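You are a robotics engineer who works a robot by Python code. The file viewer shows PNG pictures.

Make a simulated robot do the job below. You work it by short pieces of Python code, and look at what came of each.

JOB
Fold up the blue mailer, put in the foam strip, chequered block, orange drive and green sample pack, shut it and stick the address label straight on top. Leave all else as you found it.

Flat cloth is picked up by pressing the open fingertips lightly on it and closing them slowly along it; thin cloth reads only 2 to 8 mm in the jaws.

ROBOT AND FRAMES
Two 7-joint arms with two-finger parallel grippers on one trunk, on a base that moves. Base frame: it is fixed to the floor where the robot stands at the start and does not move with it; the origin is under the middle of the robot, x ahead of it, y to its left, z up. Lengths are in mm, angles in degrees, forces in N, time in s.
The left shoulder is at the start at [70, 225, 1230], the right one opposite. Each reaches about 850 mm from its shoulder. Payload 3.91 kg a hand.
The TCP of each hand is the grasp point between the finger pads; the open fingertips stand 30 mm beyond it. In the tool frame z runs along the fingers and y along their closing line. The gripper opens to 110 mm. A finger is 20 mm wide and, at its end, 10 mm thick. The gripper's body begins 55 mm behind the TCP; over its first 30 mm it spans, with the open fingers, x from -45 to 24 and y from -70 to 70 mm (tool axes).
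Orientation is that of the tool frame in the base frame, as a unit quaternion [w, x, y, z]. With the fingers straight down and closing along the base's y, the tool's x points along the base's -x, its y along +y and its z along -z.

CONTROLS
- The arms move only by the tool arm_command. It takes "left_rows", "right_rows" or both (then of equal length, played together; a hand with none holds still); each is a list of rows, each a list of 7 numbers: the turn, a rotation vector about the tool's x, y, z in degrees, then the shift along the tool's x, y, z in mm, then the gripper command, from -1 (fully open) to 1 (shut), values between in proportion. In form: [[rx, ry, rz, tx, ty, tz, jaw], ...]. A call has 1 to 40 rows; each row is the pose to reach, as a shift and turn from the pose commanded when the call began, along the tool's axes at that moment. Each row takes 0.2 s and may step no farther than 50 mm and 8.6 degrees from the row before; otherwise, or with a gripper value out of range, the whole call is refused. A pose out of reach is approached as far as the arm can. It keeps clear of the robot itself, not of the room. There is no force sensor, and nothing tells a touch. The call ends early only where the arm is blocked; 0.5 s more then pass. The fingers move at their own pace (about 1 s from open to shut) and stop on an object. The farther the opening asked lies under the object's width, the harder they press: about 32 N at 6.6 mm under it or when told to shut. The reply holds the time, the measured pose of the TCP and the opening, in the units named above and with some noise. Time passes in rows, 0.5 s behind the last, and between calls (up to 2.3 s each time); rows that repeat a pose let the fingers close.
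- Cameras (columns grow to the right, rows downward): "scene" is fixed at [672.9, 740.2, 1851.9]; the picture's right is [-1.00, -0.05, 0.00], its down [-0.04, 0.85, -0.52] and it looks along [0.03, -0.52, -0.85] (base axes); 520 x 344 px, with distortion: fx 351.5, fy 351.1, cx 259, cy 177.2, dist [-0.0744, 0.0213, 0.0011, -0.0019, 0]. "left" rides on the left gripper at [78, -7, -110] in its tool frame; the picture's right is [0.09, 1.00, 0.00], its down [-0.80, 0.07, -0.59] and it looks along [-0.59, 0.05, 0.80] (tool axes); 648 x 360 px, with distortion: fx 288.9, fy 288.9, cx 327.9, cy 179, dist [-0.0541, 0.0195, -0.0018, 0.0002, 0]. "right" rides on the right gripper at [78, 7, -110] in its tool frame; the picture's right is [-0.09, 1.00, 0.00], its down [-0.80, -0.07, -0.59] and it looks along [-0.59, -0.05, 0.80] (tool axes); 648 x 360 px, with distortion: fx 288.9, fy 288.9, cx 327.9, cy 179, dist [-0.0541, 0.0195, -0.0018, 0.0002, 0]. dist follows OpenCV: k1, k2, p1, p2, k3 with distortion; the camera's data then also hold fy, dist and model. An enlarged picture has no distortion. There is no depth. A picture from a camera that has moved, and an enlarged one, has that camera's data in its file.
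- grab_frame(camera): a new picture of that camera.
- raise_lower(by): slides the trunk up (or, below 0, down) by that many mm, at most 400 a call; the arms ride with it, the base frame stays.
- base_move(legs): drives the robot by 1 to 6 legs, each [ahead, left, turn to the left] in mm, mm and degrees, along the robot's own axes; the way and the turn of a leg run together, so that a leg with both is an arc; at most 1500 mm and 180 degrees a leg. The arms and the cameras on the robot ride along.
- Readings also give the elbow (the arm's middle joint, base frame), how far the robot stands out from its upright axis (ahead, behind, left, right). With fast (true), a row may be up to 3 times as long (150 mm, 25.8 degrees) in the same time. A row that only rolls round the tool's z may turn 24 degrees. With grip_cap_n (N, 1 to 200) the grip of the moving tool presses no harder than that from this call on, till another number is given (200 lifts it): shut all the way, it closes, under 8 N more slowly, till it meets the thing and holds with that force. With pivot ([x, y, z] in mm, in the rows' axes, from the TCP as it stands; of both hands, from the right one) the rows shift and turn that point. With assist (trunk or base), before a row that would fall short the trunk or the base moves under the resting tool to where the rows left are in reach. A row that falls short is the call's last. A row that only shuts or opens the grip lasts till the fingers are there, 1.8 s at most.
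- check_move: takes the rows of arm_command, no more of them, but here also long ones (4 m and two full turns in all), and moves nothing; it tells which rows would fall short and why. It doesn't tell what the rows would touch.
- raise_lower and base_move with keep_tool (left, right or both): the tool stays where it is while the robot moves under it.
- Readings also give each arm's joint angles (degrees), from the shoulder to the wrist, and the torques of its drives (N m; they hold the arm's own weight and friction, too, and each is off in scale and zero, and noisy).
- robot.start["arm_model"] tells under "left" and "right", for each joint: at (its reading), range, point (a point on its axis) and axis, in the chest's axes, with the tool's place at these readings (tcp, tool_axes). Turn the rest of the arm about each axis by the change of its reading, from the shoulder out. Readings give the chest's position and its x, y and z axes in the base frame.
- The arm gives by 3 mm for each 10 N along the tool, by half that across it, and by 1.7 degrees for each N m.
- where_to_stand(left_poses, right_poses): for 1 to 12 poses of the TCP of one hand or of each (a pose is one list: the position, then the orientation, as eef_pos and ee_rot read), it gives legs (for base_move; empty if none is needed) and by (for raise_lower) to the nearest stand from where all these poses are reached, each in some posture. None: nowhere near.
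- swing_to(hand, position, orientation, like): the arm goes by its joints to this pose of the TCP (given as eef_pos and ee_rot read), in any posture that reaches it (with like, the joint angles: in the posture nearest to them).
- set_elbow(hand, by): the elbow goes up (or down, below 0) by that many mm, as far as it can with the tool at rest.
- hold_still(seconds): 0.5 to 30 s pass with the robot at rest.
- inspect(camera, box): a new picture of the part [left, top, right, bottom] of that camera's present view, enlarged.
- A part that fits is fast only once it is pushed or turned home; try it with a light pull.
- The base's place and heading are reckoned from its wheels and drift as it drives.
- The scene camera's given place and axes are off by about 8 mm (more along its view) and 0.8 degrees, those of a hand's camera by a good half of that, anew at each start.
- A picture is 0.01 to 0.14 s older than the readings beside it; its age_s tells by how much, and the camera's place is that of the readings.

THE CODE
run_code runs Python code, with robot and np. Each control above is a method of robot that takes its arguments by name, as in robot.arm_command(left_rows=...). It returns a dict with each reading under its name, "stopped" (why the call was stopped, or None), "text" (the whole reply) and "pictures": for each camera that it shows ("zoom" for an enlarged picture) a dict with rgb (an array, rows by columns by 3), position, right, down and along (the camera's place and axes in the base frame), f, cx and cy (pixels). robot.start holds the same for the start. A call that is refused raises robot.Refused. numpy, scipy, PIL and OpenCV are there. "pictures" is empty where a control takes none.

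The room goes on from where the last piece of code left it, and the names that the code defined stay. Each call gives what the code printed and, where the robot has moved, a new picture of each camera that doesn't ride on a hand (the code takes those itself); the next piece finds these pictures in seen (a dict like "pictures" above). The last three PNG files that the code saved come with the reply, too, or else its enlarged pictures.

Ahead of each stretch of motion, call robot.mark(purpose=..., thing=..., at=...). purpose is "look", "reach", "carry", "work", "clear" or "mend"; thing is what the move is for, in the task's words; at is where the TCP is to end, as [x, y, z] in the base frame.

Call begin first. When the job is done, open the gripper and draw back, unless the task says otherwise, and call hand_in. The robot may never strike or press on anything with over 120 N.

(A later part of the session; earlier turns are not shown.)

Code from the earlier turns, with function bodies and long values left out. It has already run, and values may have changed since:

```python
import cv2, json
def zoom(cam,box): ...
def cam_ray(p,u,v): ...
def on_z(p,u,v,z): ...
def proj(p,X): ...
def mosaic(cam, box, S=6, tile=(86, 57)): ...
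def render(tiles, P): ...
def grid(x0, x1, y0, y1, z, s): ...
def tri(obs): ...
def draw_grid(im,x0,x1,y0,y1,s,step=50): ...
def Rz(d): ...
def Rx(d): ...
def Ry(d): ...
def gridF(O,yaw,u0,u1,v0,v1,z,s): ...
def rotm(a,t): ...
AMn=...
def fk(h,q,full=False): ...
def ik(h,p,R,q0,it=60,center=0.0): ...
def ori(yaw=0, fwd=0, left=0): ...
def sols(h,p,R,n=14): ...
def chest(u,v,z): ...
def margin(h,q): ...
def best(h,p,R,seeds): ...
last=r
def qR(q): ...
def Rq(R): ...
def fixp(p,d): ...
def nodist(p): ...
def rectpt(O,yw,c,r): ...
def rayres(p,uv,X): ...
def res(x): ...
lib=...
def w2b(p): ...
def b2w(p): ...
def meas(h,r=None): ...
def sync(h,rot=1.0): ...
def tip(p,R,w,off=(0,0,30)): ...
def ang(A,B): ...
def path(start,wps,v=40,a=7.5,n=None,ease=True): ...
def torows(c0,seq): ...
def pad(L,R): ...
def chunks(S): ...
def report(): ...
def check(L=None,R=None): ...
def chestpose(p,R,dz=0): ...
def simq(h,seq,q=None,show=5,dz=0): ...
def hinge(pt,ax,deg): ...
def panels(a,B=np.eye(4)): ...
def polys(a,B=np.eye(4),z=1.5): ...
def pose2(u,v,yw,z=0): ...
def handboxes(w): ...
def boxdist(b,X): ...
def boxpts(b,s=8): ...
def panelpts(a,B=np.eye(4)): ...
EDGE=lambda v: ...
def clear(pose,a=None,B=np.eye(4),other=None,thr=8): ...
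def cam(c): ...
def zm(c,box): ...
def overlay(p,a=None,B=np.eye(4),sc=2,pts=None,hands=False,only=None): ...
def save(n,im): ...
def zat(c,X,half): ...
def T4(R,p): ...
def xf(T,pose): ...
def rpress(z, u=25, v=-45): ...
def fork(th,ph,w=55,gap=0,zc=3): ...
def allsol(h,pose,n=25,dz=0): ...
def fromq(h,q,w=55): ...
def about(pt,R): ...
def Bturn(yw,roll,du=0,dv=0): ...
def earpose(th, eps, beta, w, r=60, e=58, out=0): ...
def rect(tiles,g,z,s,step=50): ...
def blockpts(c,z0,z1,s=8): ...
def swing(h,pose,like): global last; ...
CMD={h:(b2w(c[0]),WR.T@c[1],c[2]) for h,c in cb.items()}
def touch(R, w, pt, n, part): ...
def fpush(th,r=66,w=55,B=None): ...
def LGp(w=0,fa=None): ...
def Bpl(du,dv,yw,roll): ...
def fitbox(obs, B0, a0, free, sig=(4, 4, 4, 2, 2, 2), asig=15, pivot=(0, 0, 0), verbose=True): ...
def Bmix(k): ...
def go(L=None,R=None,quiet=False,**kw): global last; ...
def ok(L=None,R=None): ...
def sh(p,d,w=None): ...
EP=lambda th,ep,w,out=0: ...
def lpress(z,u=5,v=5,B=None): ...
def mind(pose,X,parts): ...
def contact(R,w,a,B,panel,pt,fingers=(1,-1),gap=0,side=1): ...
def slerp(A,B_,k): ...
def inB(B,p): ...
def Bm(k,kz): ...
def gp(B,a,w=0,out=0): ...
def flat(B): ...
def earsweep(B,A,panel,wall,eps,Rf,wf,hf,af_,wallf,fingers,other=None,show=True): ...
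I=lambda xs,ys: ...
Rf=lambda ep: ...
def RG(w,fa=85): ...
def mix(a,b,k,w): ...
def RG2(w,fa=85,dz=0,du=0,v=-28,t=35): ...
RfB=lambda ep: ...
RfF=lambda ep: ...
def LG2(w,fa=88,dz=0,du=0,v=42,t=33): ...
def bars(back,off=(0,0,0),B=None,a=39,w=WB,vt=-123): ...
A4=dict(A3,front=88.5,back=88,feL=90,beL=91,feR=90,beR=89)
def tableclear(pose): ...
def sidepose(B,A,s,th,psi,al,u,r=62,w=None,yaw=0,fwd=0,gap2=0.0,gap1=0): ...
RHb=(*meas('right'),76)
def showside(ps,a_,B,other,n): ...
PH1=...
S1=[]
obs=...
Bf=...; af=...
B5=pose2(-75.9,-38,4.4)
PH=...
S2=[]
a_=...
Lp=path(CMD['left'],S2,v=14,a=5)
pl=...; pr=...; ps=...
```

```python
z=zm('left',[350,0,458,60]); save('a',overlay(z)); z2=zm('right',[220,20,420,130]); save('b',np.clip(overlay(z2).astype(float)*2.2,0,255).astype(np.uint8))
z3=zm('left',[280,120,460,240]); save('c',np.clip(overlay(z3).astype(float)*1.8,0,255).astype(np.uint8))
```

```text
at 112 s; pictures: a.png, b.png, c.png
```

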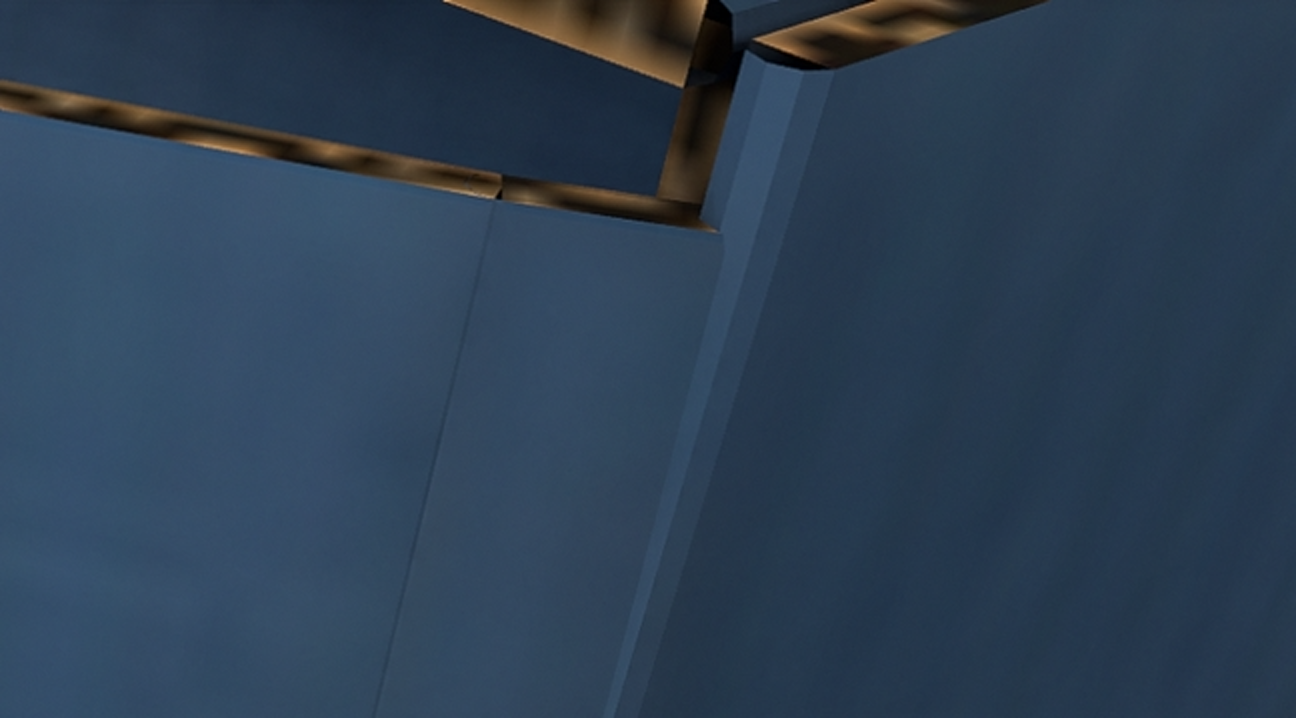

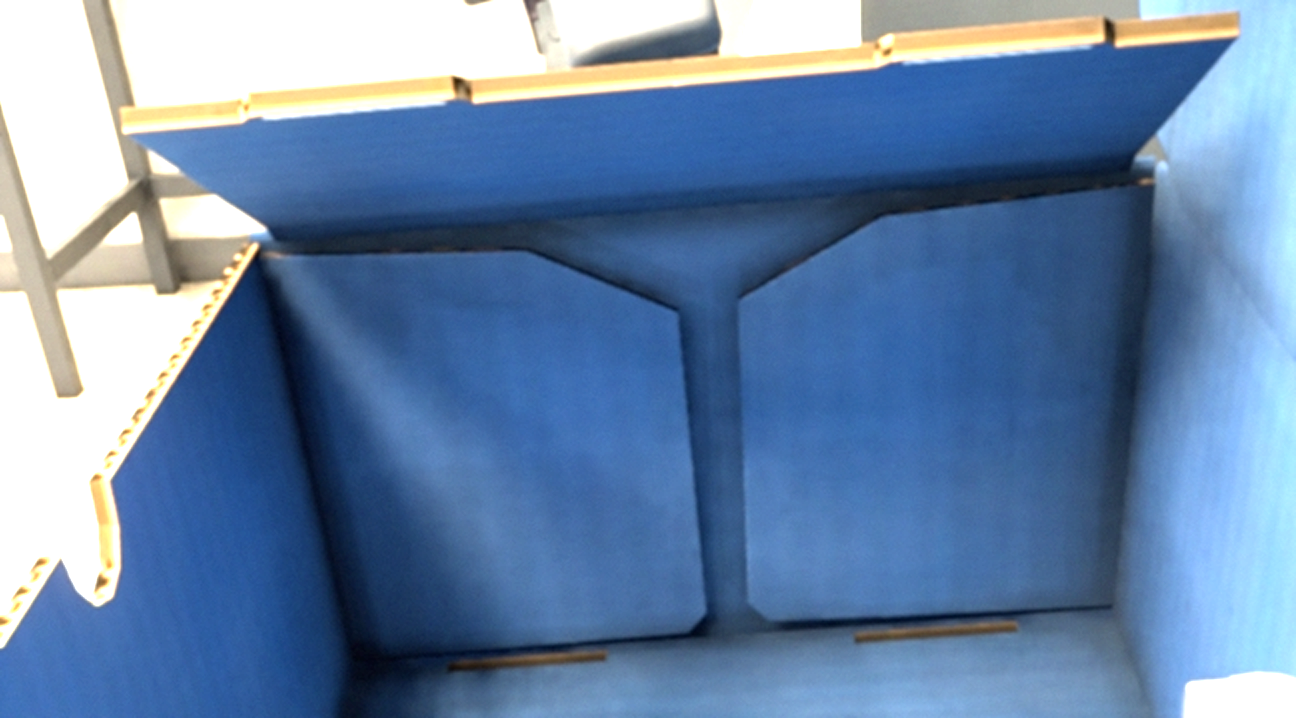

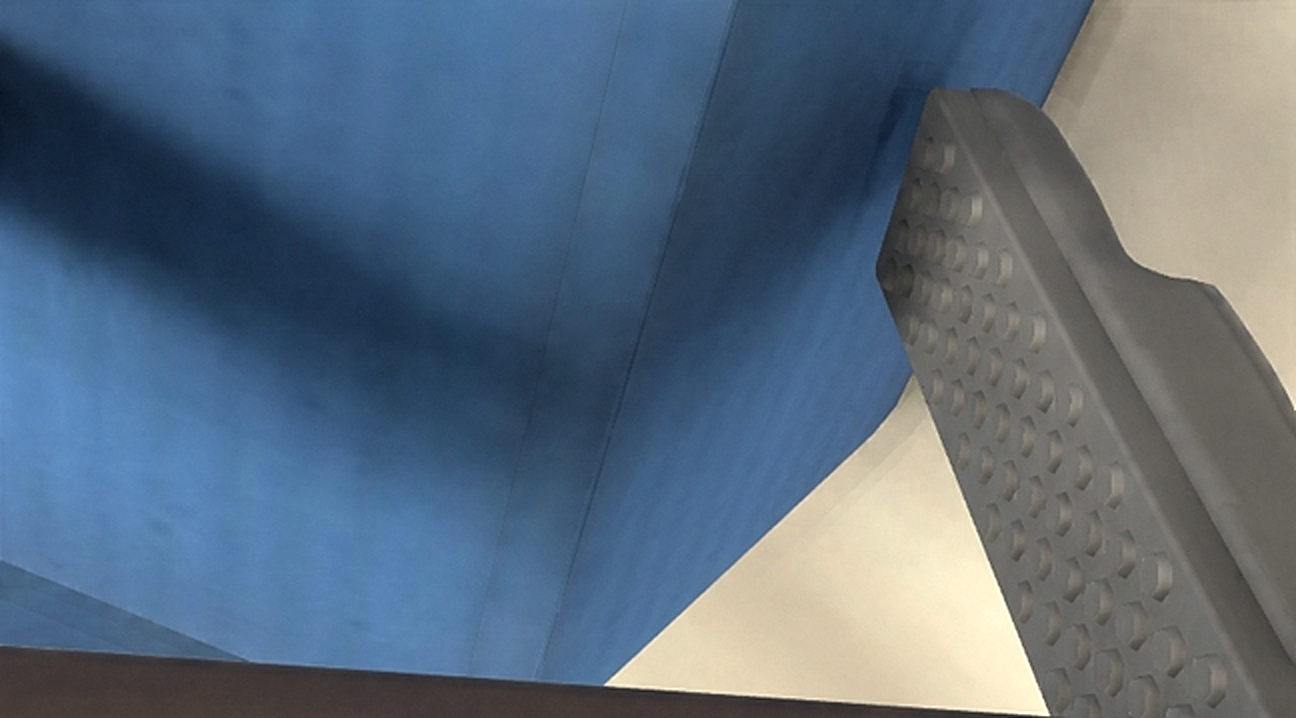

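```python
lib=lib.replace("g('in'+n)/2); P['st'+n]","min(g('in'+n),90)); P['st'+n]").replace("g('in'+n)/2); P['in'+n]","max(g('in'+n)-90,0)); P['in'+n]")
src=lib[lib.index('def panels'):lib.index('def polys')]; exec(src)
sync('left',0.3)
PH=[(90,175,33,-5,None,63),(90,190,23,-5,None,63),(90,205,13,-5,None,63),(90,220,5,-5,None,63),(90,232,1,-5,None,63)]
S3=[]
for th,psi,al,u,w,r in PH:
    ps_,a_=sidepose(B5,A4,1,th,psi,al,u,r=r,w=w,fwd=np.interp(psi,[90,200],[6,15]),gap2=0.5); S3.append(ps_); showside(ps_,a_,B5,RHb,'L')
Lp=path(CMD['left'],S3,v=12,a=5)
if ok(Lp,None):
    go(Lp); print(last['left_joint torques'])
    pr=cam('right'); pl=cam('left')
    z2=zm('right',[220,20,420,130]); save('b',np.clip(overlay(z2,a_,B5).astype(float)*1.8,0,255).astype(np.uint8)); save('c',overlay(pl,a_,B5)); save('a',overlay(pr,a_,B5))
```

```text
90 85 [-11. 103.  98.] 80.0 {'tip+1/feL': 2.5, 'tip+1/beL': 6.2, 'tip+1/outL': 0.0, 'tip-1/inL': -0.0}
90 100 [-12.  98.  90.] 74.5 {'tip+1/feL': 4.2, 'tip+1/outL': 0.4, 'tip-1/inL': -0.2}
90 115 [-12.  95.  83.] 65.5 {'tip+1/feL': 3.5, 'tip+1/beL': 5.9, 'tip+1/outL': 0.3, 'fin+1/outL': 6.0, 'tip-1/inL': -0.2}
90 130 [-12.  95.  74.] 56.5 {'tip+1/feL': 3.9, 'fin+1/feL': 6.2, 'tip+1/beL': 5.4, 'tip+1/outL': 0.3, 'fin+1/outL': 2.6, 'fin+1/stL': 4.2, 'tip-1/inL': -0.3}
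90 142 [-12.  97.  67.] 48.5 {'tip+1/feL': 4.0, 'fin+1/feL': 4.4, 'tip+1/beL': 5.3, 'tip+1/outL': 0.4, 'fin+1/outL': 0.9, 'fin+1/stL': 1.3, 'tip-1/inL': -0.1}
10 rows: every row is in reach
left p [-97.2  55.4  66.1] err [-2.  -2.1 -1.1] rot [-0.1  0.  -0. ] w 48.4 q [ 59.  27. -86. 107. -84. -44. 172.]
right p [ -62.8 -160.5   91.4] err [ 1.1 -0.1  4.3] rot [ 0.7 -0.5  0.5] w 74.4 q [  49.   55.  -95.   75.   -9.   71. -144.]
t 114.9 chest [-487.2    7.4  477.1]
[13.16, -0.13, 5.51, 2.66, -0.23, -0.11, -0.06]
at 115 s; pictures: scene, b.png, c.png, a.png
```

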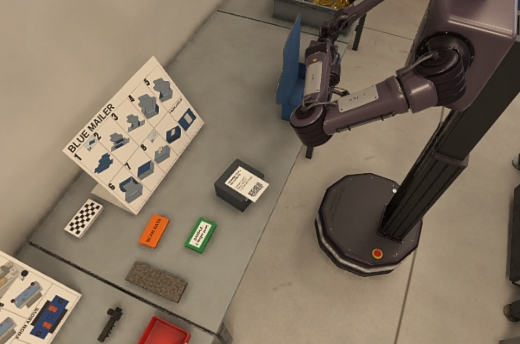

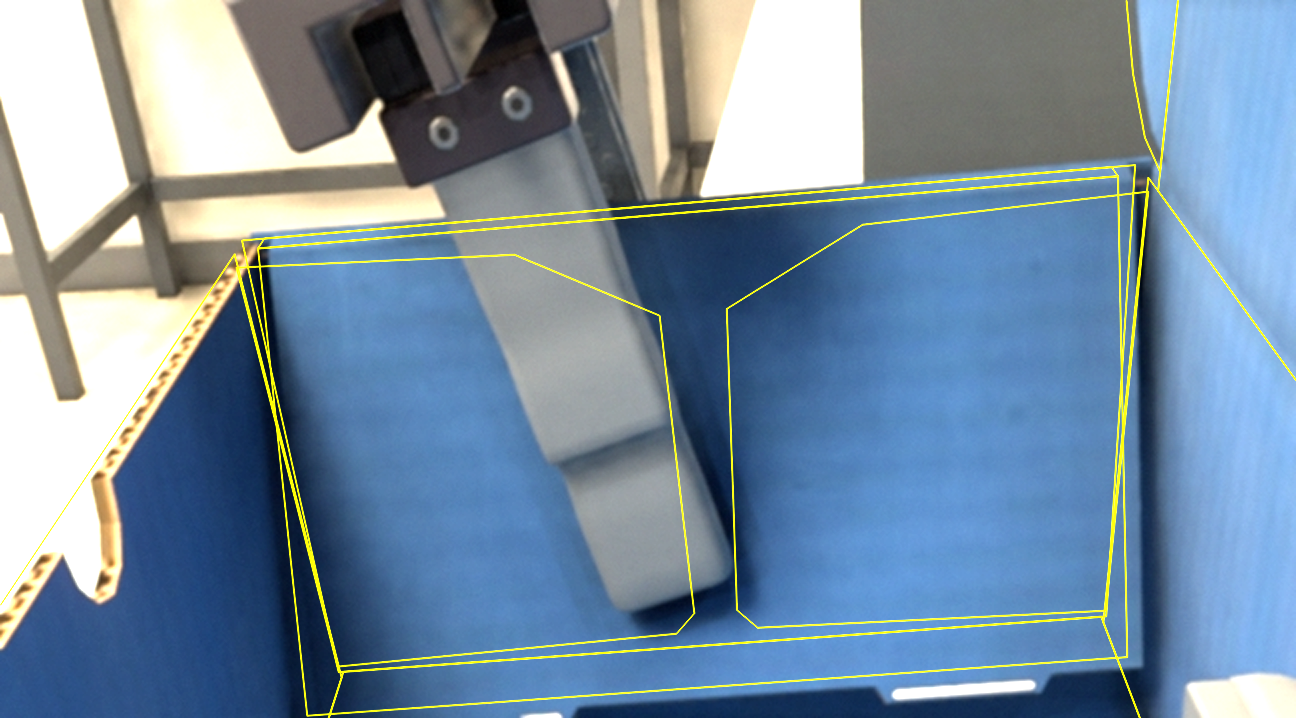

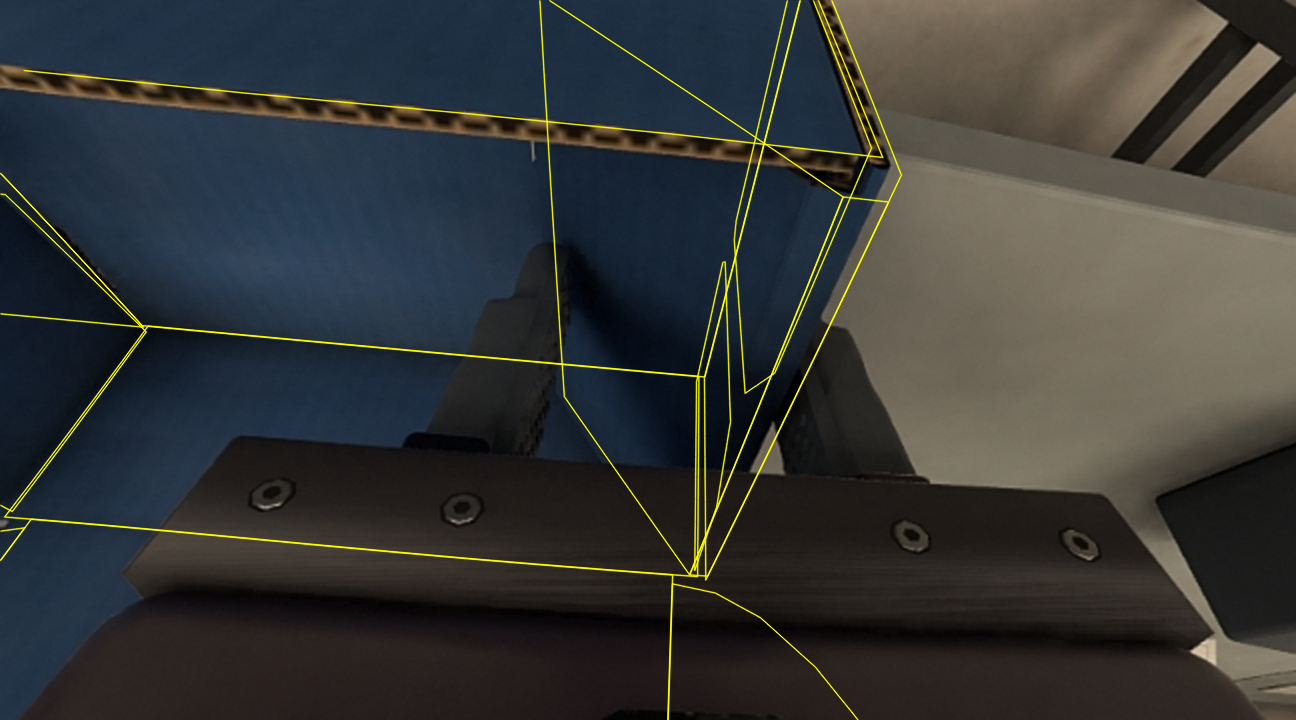

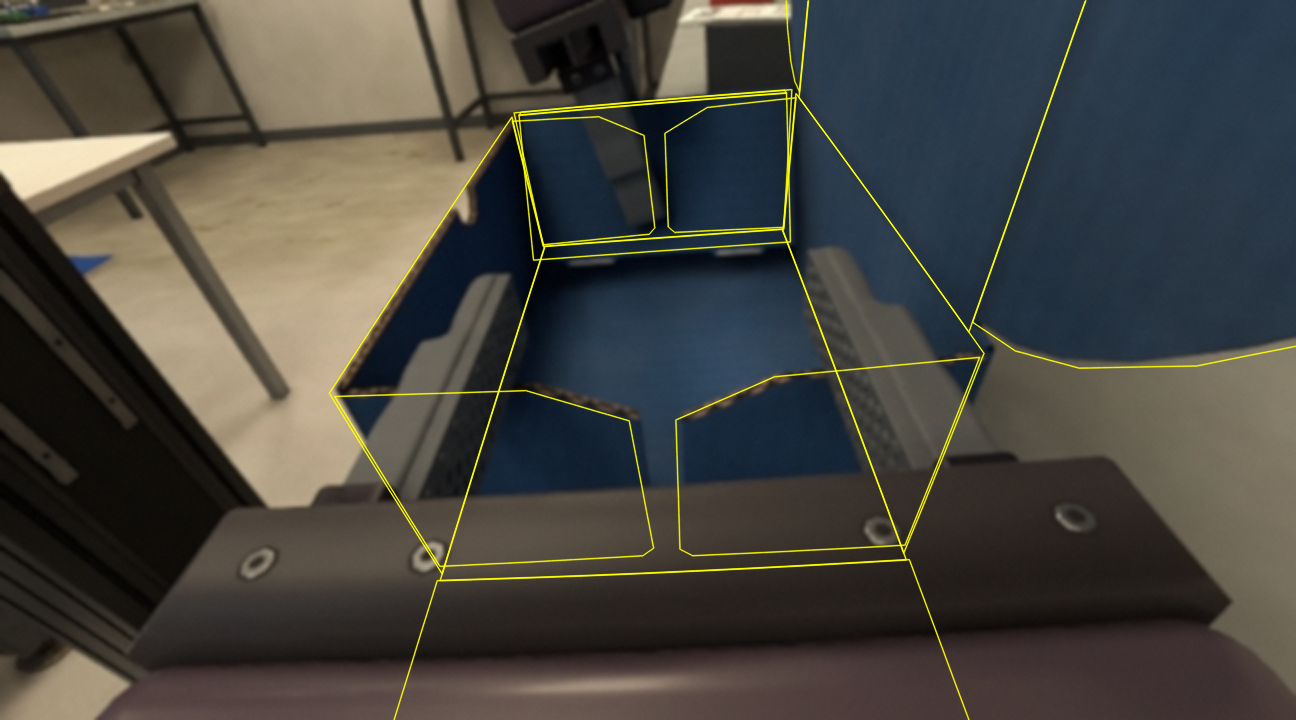

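```python
import inspect as _i
report()
print(CMD['left'][0].round(1),CMD['left'][2],CMD['right'][0].round(1),CMD['right'][2])
aN=dict(A4,outL=90,inL=142)
pl=cam('left'); pr=cam('right'); 
save('l.png',overlay(pl,aN,B5)); save('r.png',overlay(pr,aN,B5))
zs=zat('scene',np.array([-76,0,40.]),200); save('s.png',overlay(zs,aN,B5))
print(last['text'][:1500])
```

```text
left p [-97.2  55.4  66.1] err [-2.  -2.1 -1.1] rot [-0.1  0.  -0. ] w 48.4 q [ 59.  27. -86. 107. -84. -44. 172.]
right p [ -62.8 -160.5   91.4] err [ 1.1 -0.1  4.3] rot [ 0.7 -0.5  0.5] w 74.4 q [  49.   55.  -95.   75.   -9.   71. -144.]
t 114.9 chest [-487.2    7.4  477.1]
[-95.3  57.5  67.2] 48.5 [ -63.9 -160.5   87.1] 76
t: 114.9
left_eef_pos: [567.2, -128.2, 915.6]
left_ee_rot: [0.128, 0.122, 0.984, -0.026]
left_gripper_width: 48.4
left_joint angles: [58.8, 26.6, -86.3, 106.7, -83.8, -44.5, 171.6]
left_joint torques: [13.16, -0.13, 5.51, 2.66, -0.23, -0.11, -0.06]
left_elbow: [586.3, 172.5, 1187.1]
right_eef_pos: [530.7, -343.8, 940.9]
right_ee_rot: [-0.424, 0.566, 0.447, 0.548]
right_gripper_width: 74.4
right_joint angles: [49.2, 54.6, -94.6, 75.4, -9.1, 71.3, -144.0]
right_joint torques: [6.82, 6.26, 1.89, -1.46, -0.22, -1.5, 0.12]
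right_elbow: [226.2, -548.4, 1204.7]
left joints allow a turn about the tool's z of: [360.0, 0.0]
trunk travel left (down, up): [-822.0, 118.0]
robot x, y, heading: [181.7, -46.7, -19.7]
stands out: [503.0, 265.0, 401.0, 524.0]
chest position: [182.4, -48.9, 1326.6]
chest axes: [[0.9421, -0.3354, -0.0023], [0.3354, 0.9421, 0.0008], [0.0019, -0.0016, 1.0]]
at 115 s; pictures: l.png.png, r.png.png, s.png.png
```

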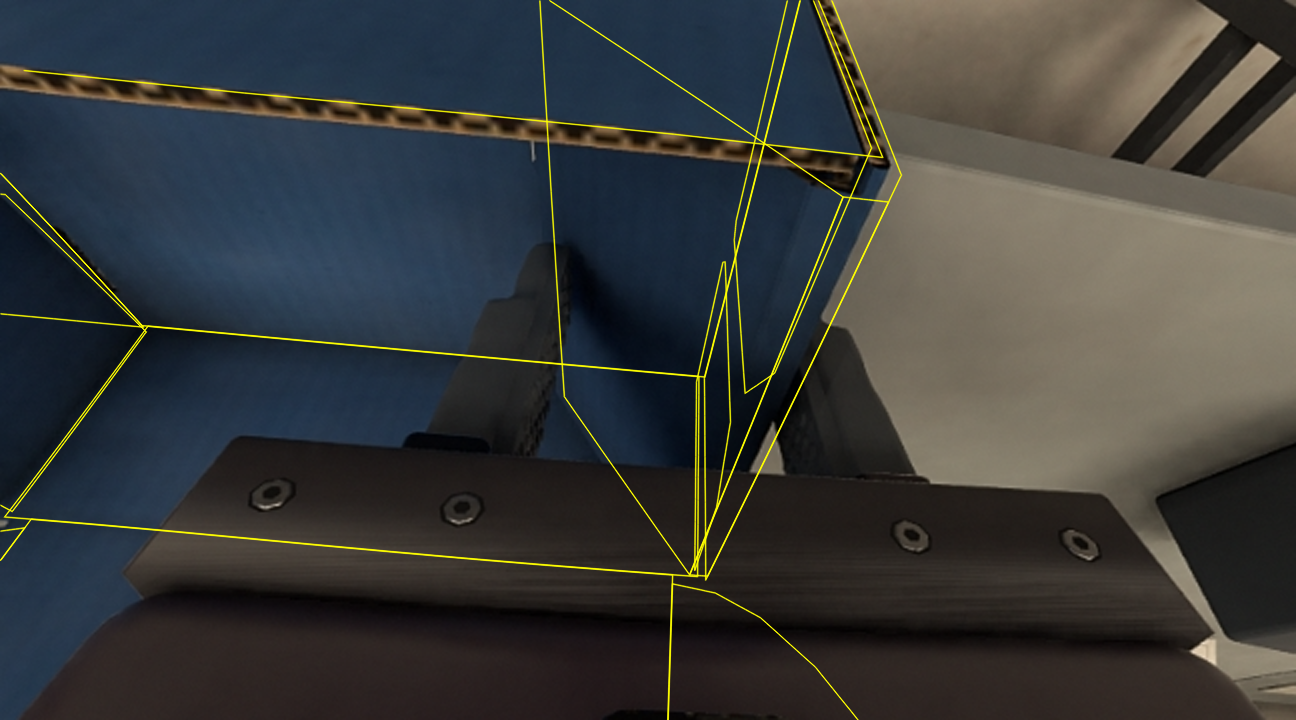

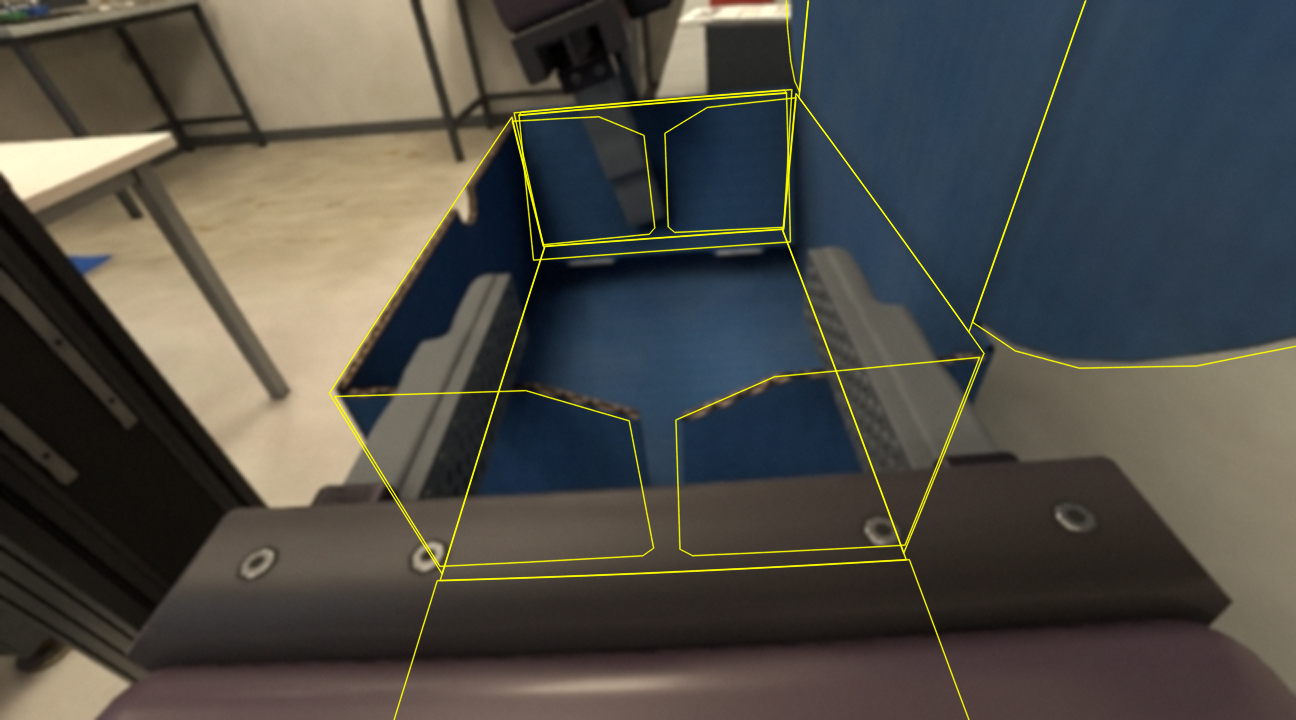

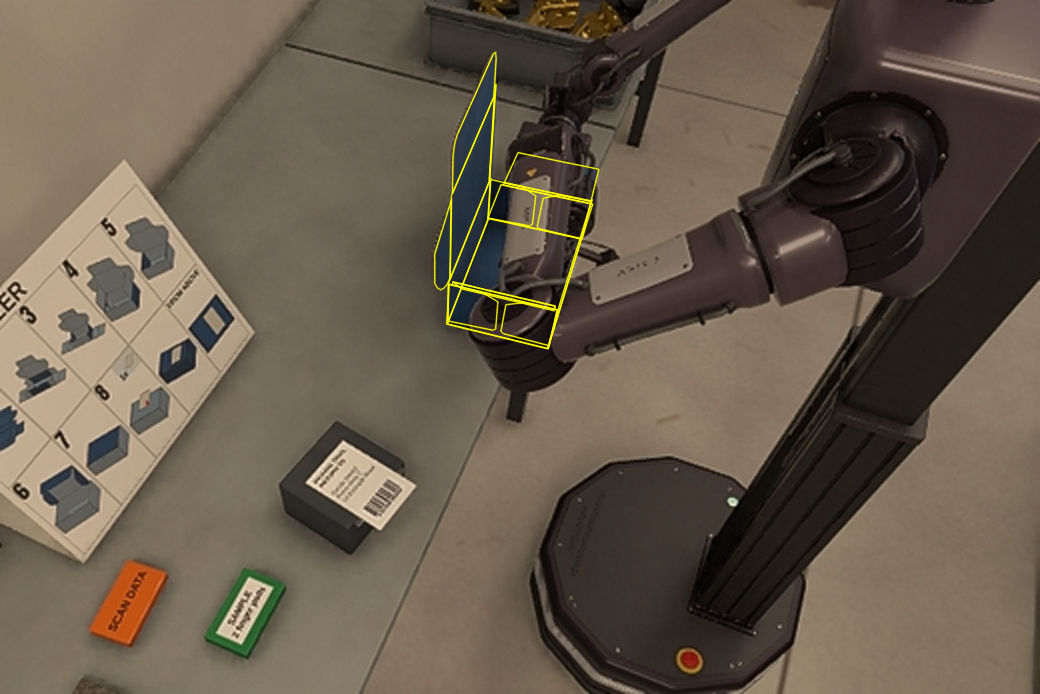

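```python
for fwd in (15,20):
  print('fwd',fwd)
  seq=[]
  for psi,al,r in [(232,1,64),(242,0,64),(252,0,64),(260,0,64),(266,0,64),(270,0,64)]:
    try:
        ps,a_=sidepose(B5,A4,1,90,psi,al,-5,r=r,fwd=fwd)
        showside(ps,a_,B5,CMD['right'],'L'); seq.append(ps)
    except Exception as e: print(psi,repr(e))
  print(ok(seq,None))
print(inB(B5,CMD['left'][0]))
print(AMn['left']['rng'])
for k,v in handboxes(10).items(): print(k,v)
```

```text
fwd 15
90 142 [-12.  96.  66.] 48.5 {'tip+1/feL': 3.3, 'fin+1/feL': 3.8, 'tip+1/beL': 4.7, 'tip+1/outL': -0.2, 'fin+1/outL': 0.3, 'fin+1/stL': 0.7, 'fin+1/inL': 6.7, 'tip-1/inL': -0.2}
90 152 [-12. 100.  59.] 39.0 {'tip+1/feL': 3.3, 'fin+1/feL': 3.3, 'tip+1/beL': 4.6, 'tip+1/outL': -0.2, 'fin+1/outL': -0.2, 'fin+1/stL': -0.2, 'fin+1/inL': 5.8, 'tip-1/inL': -0.3}
90 162 [-12. 105.  53.] 28.5 {'tip+1/feL': 3.1, 'fin+1/feL': 3.1, 'tip+1/beL': 4.3, 'tip+1/outL': -0.4, 'fin+1/outL': -0.4, 'fin+1/stL': -0.4, 'fin+1/inL': 5.6, 'tip-1/inL': -0.2}
90 170 [-12. 110.  50.] 20.0 {'tip+1/feL': 3.5, 'fin+1/feL': 3.5, 'tip+1/beL': 4.8, 'tip+1/outL': -0.0, 'fin+1/outL': -0.0, 'fin+1/stL': -0.0, 'fin+1/inL': 6.0, 'tip-1/inL': -0.3, 'fin-1/inL': 4.1}
90 176 [-12. 113.  49.] 13.0 {'tip+1/feL': 3.1, 'fin+1/feL': 3.1, 'tip-1/feL': 6.9, 'fin-1/feL': 6.9, 'tip+1/beL': 4.3, 'tip-1/beL': 5.7, 'tip+1/outL': -0.4, 'fin+1/outL': -0.4, 'fin+1/stL': -0.4, 'fin-1/stL': 4.4, 'fin+1/inL': 5.6, 'tip-1/inL': -0.1, 'fin-1/inL': 1.7}
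90 180 [-12. 115.  48.] 8.5 {'tip+1/feL': 3.0, 'fin+1/feL': 3.0, 'tip-1/feL': 2.5, 'fin-1/feL': 2.5, 'tip+1/beL': 4.3, 'tip-1/beL': 1.2, 'fin-1/beL': 6.2, 'tip+1/outL': -0.5, 'fin+1/outL': -0.5, 'tip-1/outL': 6.0, 'fin-1/outL': 6.0, 'fin+1/stL': -0.5, 'fin-1/stL': -0.0, 'tip+1/inL': 5.5, 'fin+1/inL': 5.5, 'tip-1/inL': -0.0, 'fin-1/inL': -0.0}
6 rows: every row is in reach
True
fwd 20
90 142 [-14.  96.  66.] 48.5 {'tip+1/feL': 3.3, 'fin+1/feL': 3.8, 'tip+1/beL': 4.7, 'tip+1/outL': -0.2, 'fin+1/outL': 0.3, 'fin+1/stL': 0.7, 'fin+1/inL': 6.7, 'tip-1/inL': -0.2}
90 152 [-14. 100.  58.] 39.0 {'tip+1/feL': 3.3, 'fin+1/feL': 3.3, 'tip+1/beL': 4.6, 'tip+1/outL': -0.2, 'fin+1/outL': -0.2, 'fin+1/stL': -0.2, 'fin+1/inL': 5.8, 'tip-1/inL': -0.3}
90 162 [-14. 105.  53.] 28.5 {'tip+1/feL': 3.1, 'fin+1/feL': 3.1, 'tip+1/beL': 4.3, 'tip+1/outL': -0.4, 'fin+1/outL': -0.4, 'fin+1/stL': -0.4, 'fin+1/inL': 5.6, 'tip-1/inL': -0.2, 'fin-1/inL': 6.8}
90 170 [-14. 110.  50.] 20.5 {'tip+1/feL': 3.5, 'fin+1/feL': 3.5, 'tip+1/beL': 4.8, 'tip+1/outL': -0.0, 'fin+1/outL': -0.0, 'rail/outL': 5.6, 'fin+1/stL': -0.0, 'rail/stL': 5.6, 'fin+1/inL': 6.0, 'tip-1/inL': -0.1, 'fin-1/inL': 4.1, 'rail/inL': 5.6}
90 176 [-14. 113.  48.] 13.0 {'tip+1/feL': 3.1, 'fin+1/feL': 3.1, 'tip-1/feL': 6.9, 'fin-1/feL': 6.9, 'tip+1/beL': 4.3, 'tip-1/beL': 5.7, 'tip+1/outL': -0.4, 'fin+1/outL': -0.4, 'rail/outL': 4.1, 'fin+1/stL': -0.4, 'fin-1/stL': 4.4, 'rail/stL': 4.0, 'fin+1/inL': 5.6, 'tip-1/inL': -0.2, 'fin-1/inL': 1.7, 'rail/inL': 4.0}
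90 180 [-14. 116.  47.] 8.5 {'tip+1/feL': 3.5, 'fin+1/feL': 3.5, 'tip-1/feL': 2.0, 'fin-1/feL': 2.0, 'tip+1/beL': 4.8, 'tip-1/beL': 0.7, 'tip+1/outL': 0.0, 'fin+1/outL': 0.0, 'tip-1/outL': 5.5, 'fin-1/outL': 5.5, 'rail/outL': 3.5, 'fin+1/stL': -0.0, 'fin-1/stL': -0.5, 'rail/stL': 3.4, 'tip+1/inL': 6.0, 'fin+1/inL': 6.0, 'tip-1/inL': -0.5, 'fin-1/inL': -0.5, 'rail/inL': 3.4}
6 rows: every row is in reach
True
[-12.  97.  67.]
[[ -66.  170.]
 [ -23.  147.]
 [-147.  147.]
 [   2.  144.]
 [ -84.   84.]
 [-115.  115.]
 [-172.  172.]]
tip+1 [(-10, 10), [5.0, 15.0], (3, 30)]
fin+1 [(-10, 10), [5.0, 20.0], (-55, 3)]
tip-1 [(-10, 10), [-15.0, -5.0], (3, 30)]
fin-1 [(-10, 10), [-20.0, -5.0], (-55, 3)]
rail [(-22, 24), (-58, 58), (-70, -55)]
body [(-26, 26), (-55, 55), (-110, -70)]
aux [(-47, -20), (-25, 25), (-125, -68)]
wrist [(-42, 42), (-42, 42), (-235, -105)]
cam [(66, 106), (-24, 24), (-140, -98)]
brk [(30, 70), (-14, 14), (-135, -118)]
at 115 s; pictures: scene
```

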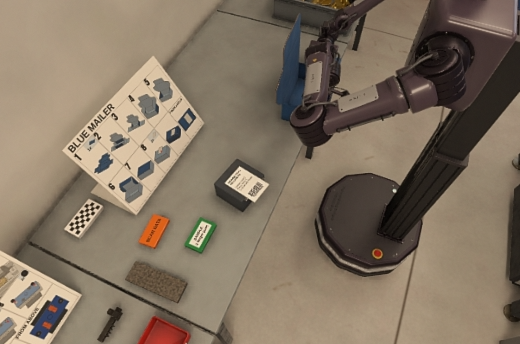

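```python
seq=[sidepose(B5,A4,1,90,psi,0,-5,r=64,fwd=16)[0] for psi in (238,245,252,258,263)]
ws=[p[2] for p in seq]; print(ws)
rows=[(p[0],p[1],ws[min(i+1,len(ws)-1)]) for i,p in enumerate(seq)]
if ok(rows,None):
    robot.mark(purpose='work',thing='blue mailer: left inner wall',at=w2b(rows[-1][0]).tolist())
    go(rows,None)
aN=dict(A4,outL=90,inL=173)
pl=cam('left'); save('l',overlay(pl,aN,B5))
zr=zat('right',(B5@np.array([0,112,40,1]))[:3],100); save('r',overlay(zr,aN,B5)); save('r0',cv2.resize(zr['rgb'],None,fx=2,fy=2))
```

```text
[43.0, 36.0, 28.5, 22.0, 16.5]
5 rows: every row is in reach
left p [-97.5  66.1  58.5] err [-0.6 -6.1  9.3] rot [-1.7 -0.3  0.1] w 21.1 q [ 61.  30. -91. 108. -77. -45. 169.]
right p [ -62.4 -160.7   90.6] err [ 1.6 -0.2  3.5] rot [ 0.6 -0.4  0.2] w 74.4 q [  49.   54.  -94.   75.   -9.   71. -144.]
t 116.7 chest [-489.9    6.7  478. ]
at 117 s; pictures: scene, l.png, r.png, r0.png
```

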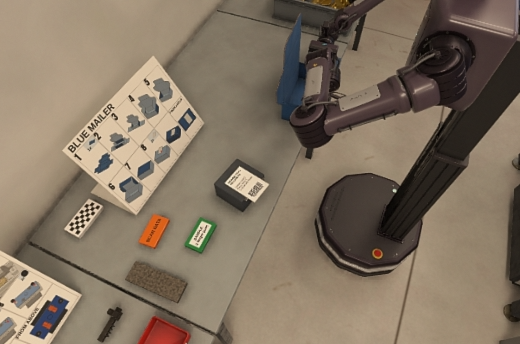

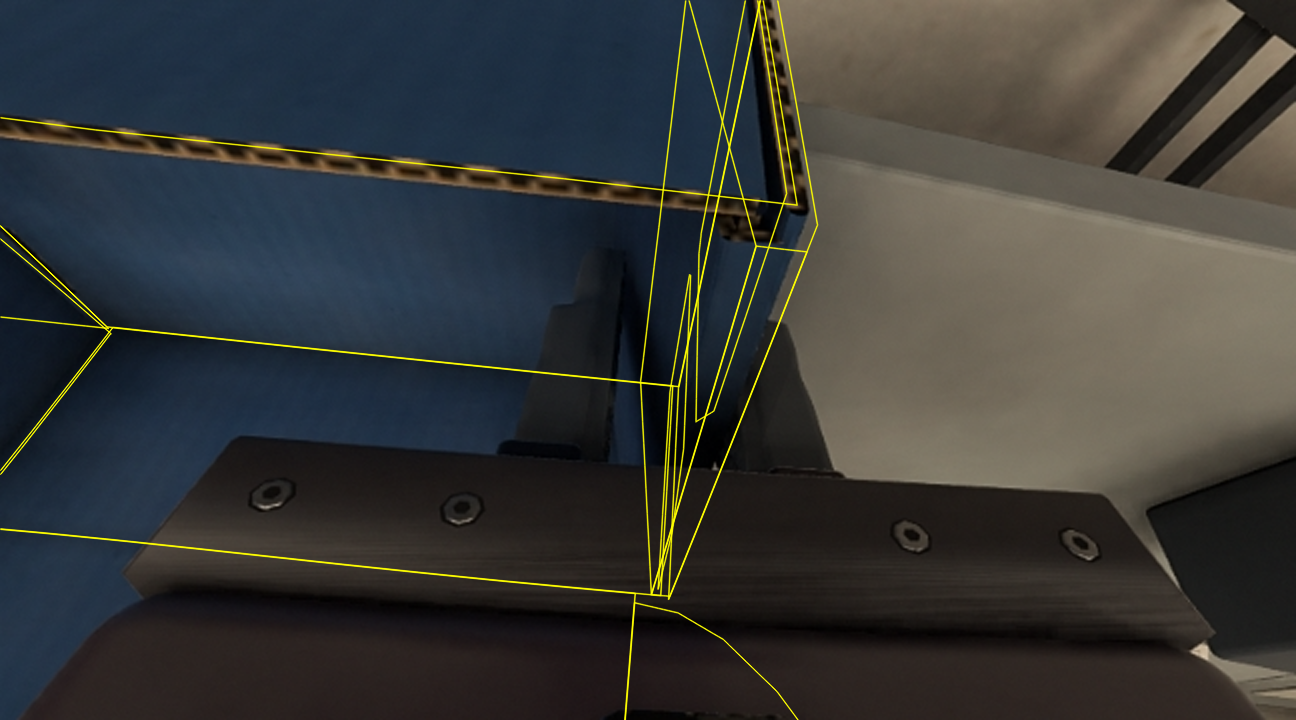

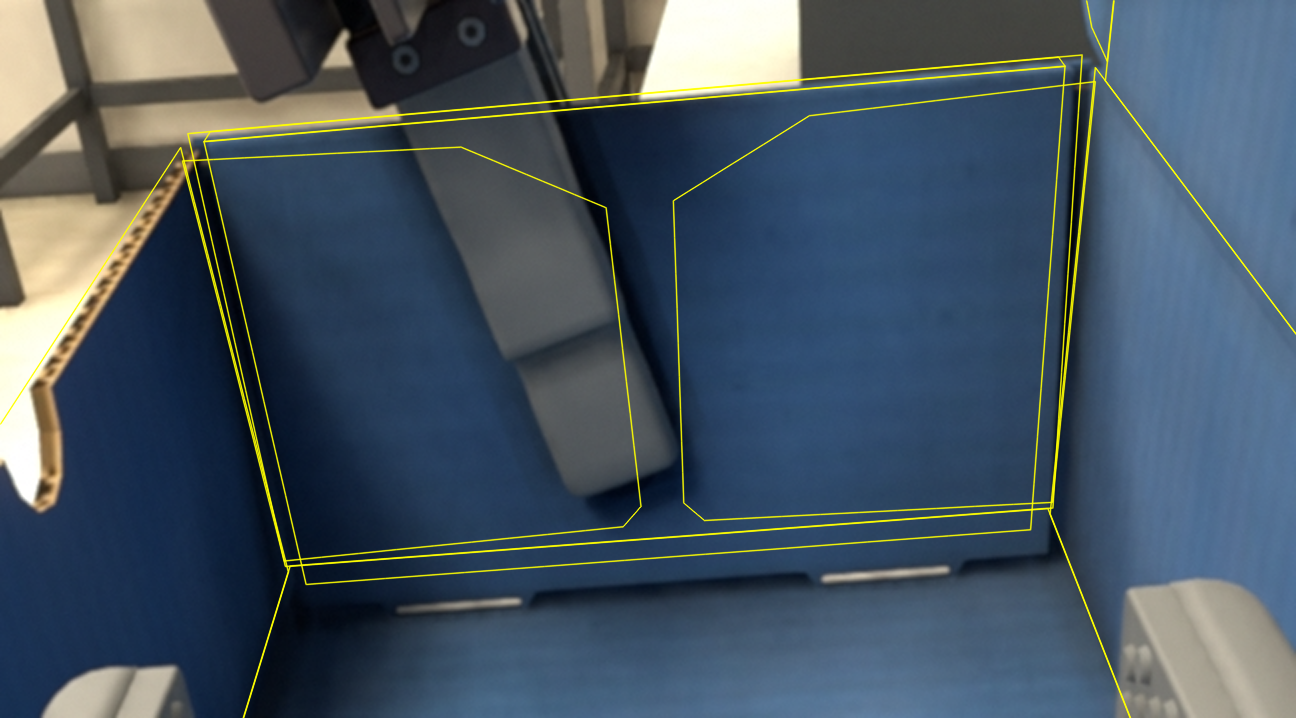

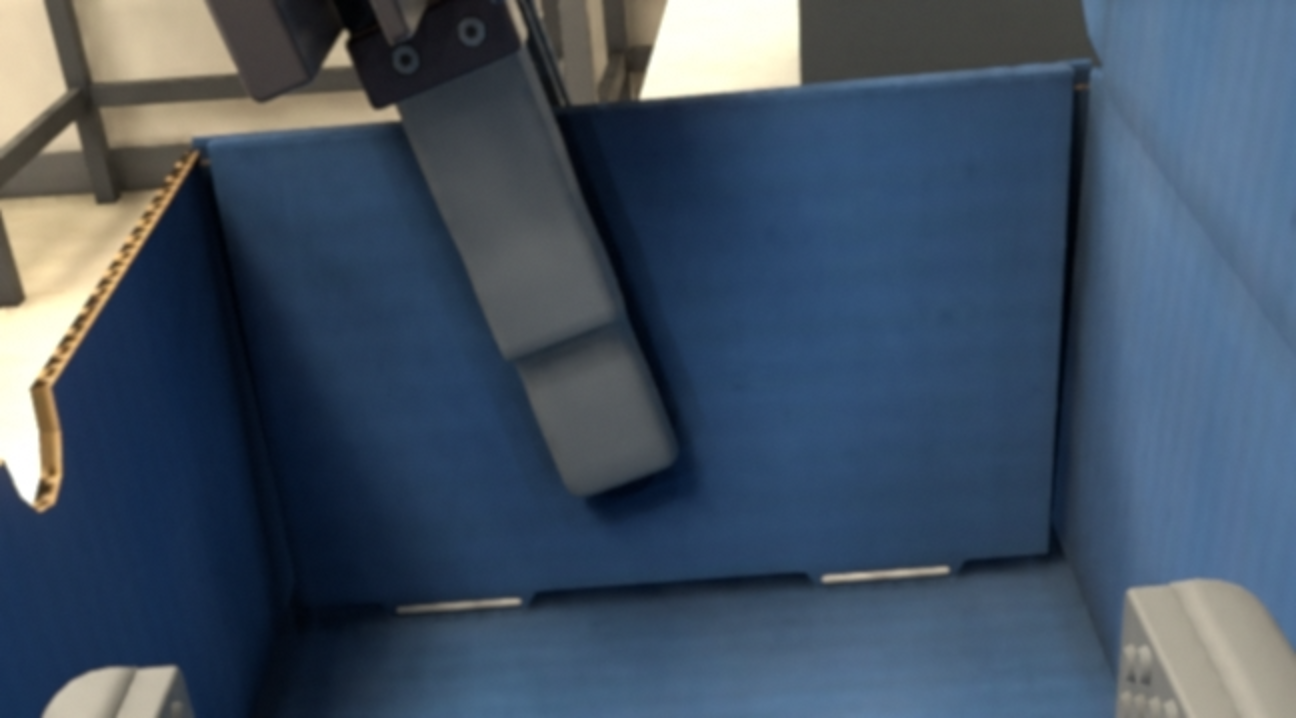

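```python
m=meas('left'); pb=(np.linalg.inv(B5)@np.r_[m[0],1])[:3]; print(pb.round(1))
Rl=CMD['left'][1]
def LB(v,z,w,u=pb[0]): return ((B5@np.array([u,v,z,1]))[:3],Rl,w)
rows=[LB(107.5,56,16.5),LB(107.5,59.5,10),LB(109,60.5,3),LB(110.5,60.5,3),LB(111.3,60,3)]
robot.mark(purpose='work',thing='blue mailer: left inner wall',at=w2b(rows[-1][0]).tolist())
go(rows,None)
aN=dict(A4,outL=90,inL=180)
pl=cam('left'); save('l',overlay(pl,aN,B5))
zr=zat('right',(B5@np.array([0,112,40,1]))[:3],100); save('r',overlay(zr,aN,B5)); save('r0',cv2.resize(zr['rgb'],None,fx=2,fy=2))
```

```text
[-13.5 105.4  58.5]
left p [-99.4  71.7  59.8] err [-1.4 -0.3 -0.2] rot [-0.3 -0.3  0.2] w 9.8 q [ 63.  29. -93. 109. -79. -43. 173.]
right p [ -63.9 -158.9   90.7] err [0.  1.6 3.6] rot [ 0.6 -0.5  0.4] w 74.4 q [  49.   55.  -94.   76.   -9.   71. -144.]
t 118.2 chest [-487.3    8.1  476.4]
at 118 s; pictures: scene, l.png, r.png, r0.png
```

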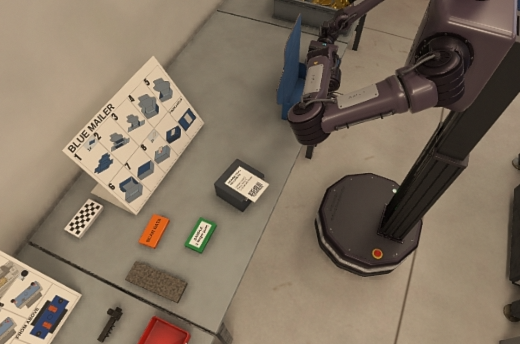

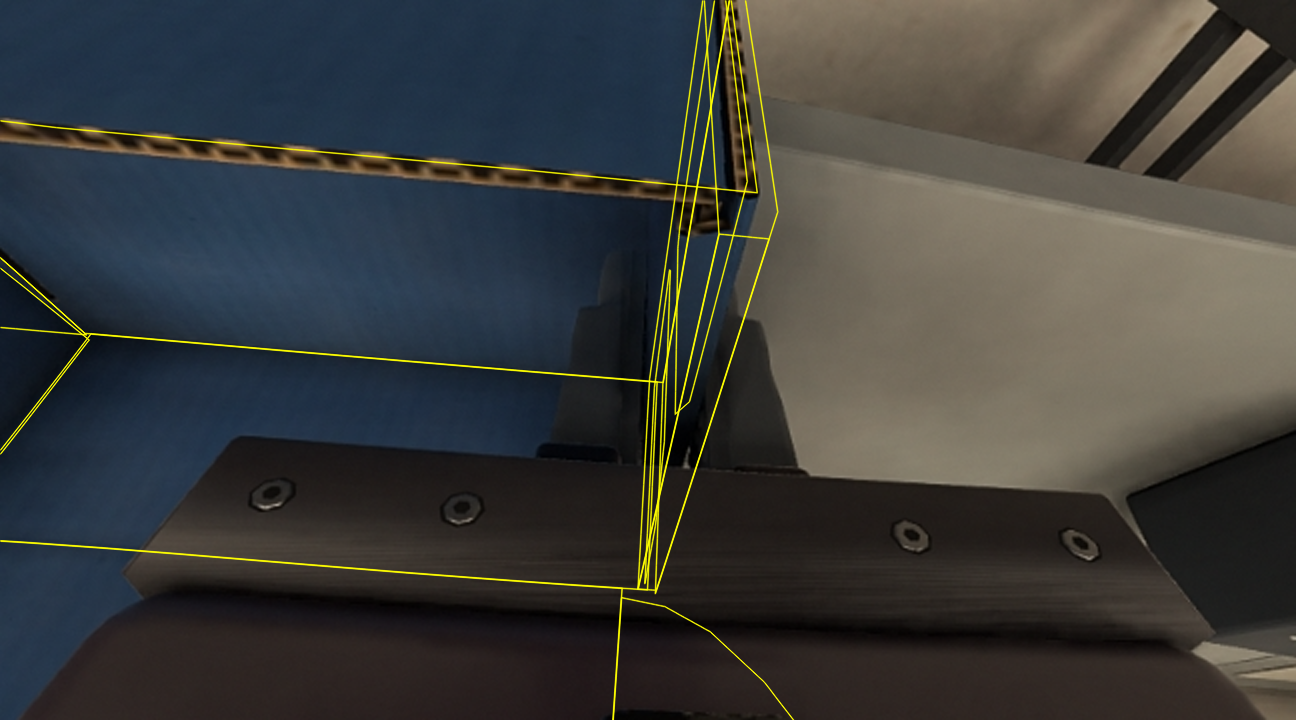

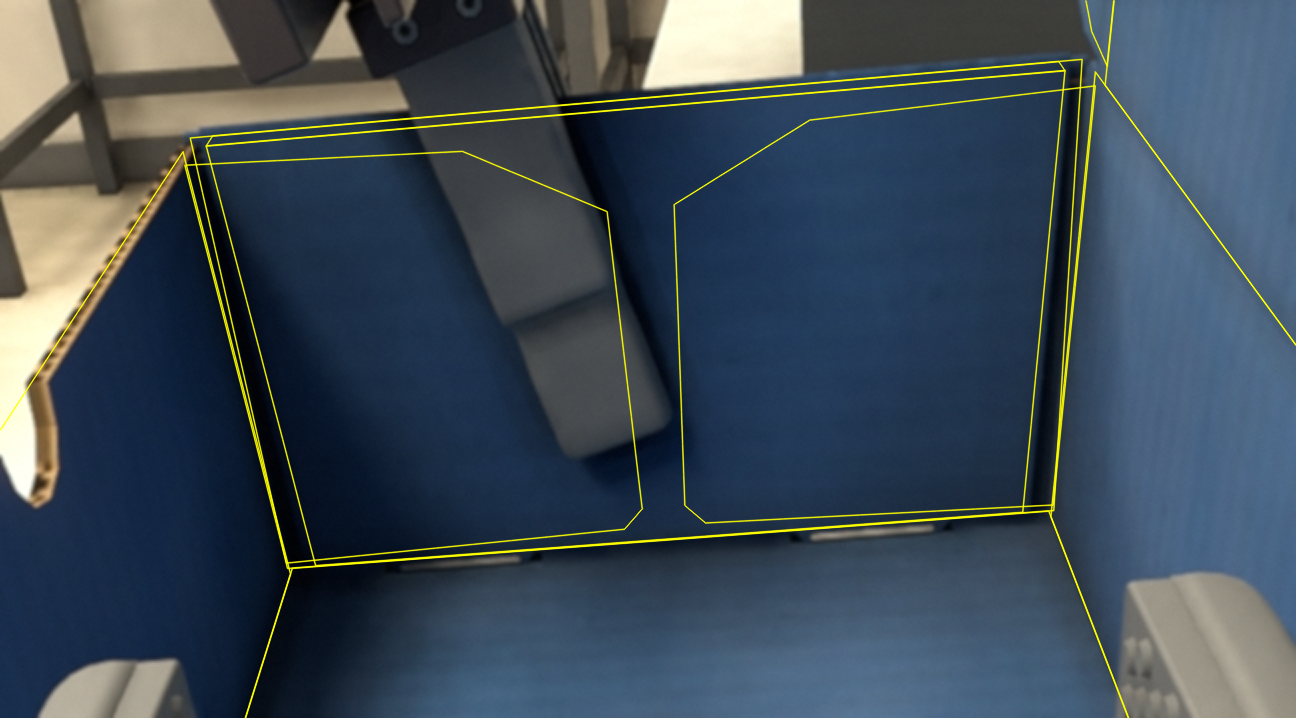

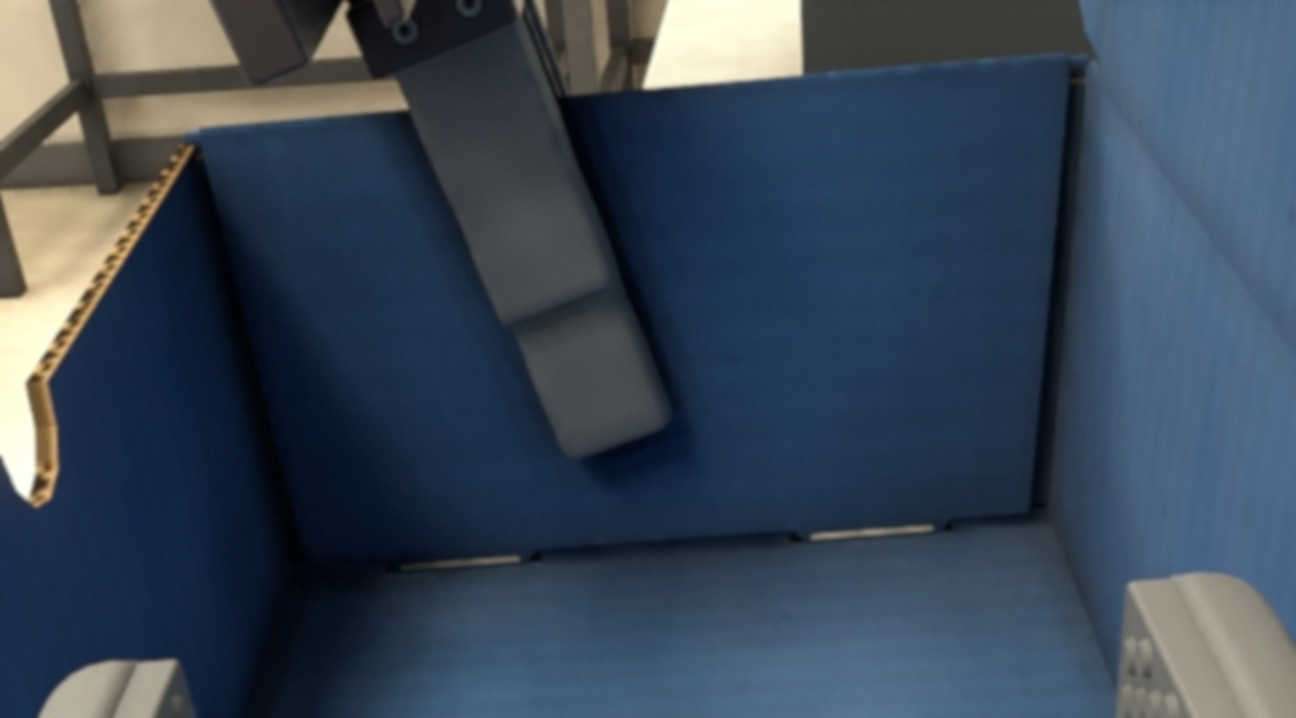

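```python
rows=[LB(111.3,z,7.5,u=pb[0]-0.5) for z in (60,58,55,52,50,50)]
robot.mark(purpose='work',thing='blue mailer: left inner wall tabs',at=w2b(rows[-1][0]).tolist())
go(rows,None)
print(last['text'][:300])
pl=cam('left'); save('l',overlay(pl,aN,B5))
zr=zat('right',(B5@np.array([0,112,40,1]))[:3],100); save('r0',cv2.resize(zr['rgb'],None,fx=2,fy=2))
```

```text
left p [-99.6  70.9  53.7] err [-1.2 -1.   3.7] rot [ 0.3 -0.1 -0.1] w 9.7 q [ 63.  28. -94. 108. -79. -44. 172.]
right p [ -64.1 -158.9   90.7] err [-0.2  1.6  3.6] rot [ 0.7 -0.4  0.4] w 74.4 q [  49.   55.  -94.   76.   -9.   71. -144.]
t 119.5 chest [-488.     9.2  476.3]
t: 119.5
left_eef_pos: [569.9, -112.8, 903.2]
left_ee_rot: [0.139, 0.124, 0.982, -0.015]
left_gripper_width: 9.7
left_joint angles: [63.1, 28.3, -93.5, 107.8, -79.2, -43.7, 172.3]
left_joint torques: [8.83, -0.21, 2.26, 0.34, 0.51, 0.58, -0.03]
left_elbow: [593.8, 174.5, 1203.5]
right_eef_pos: [530.
at 120 s; pictures: scene, l.png, r0.png
```

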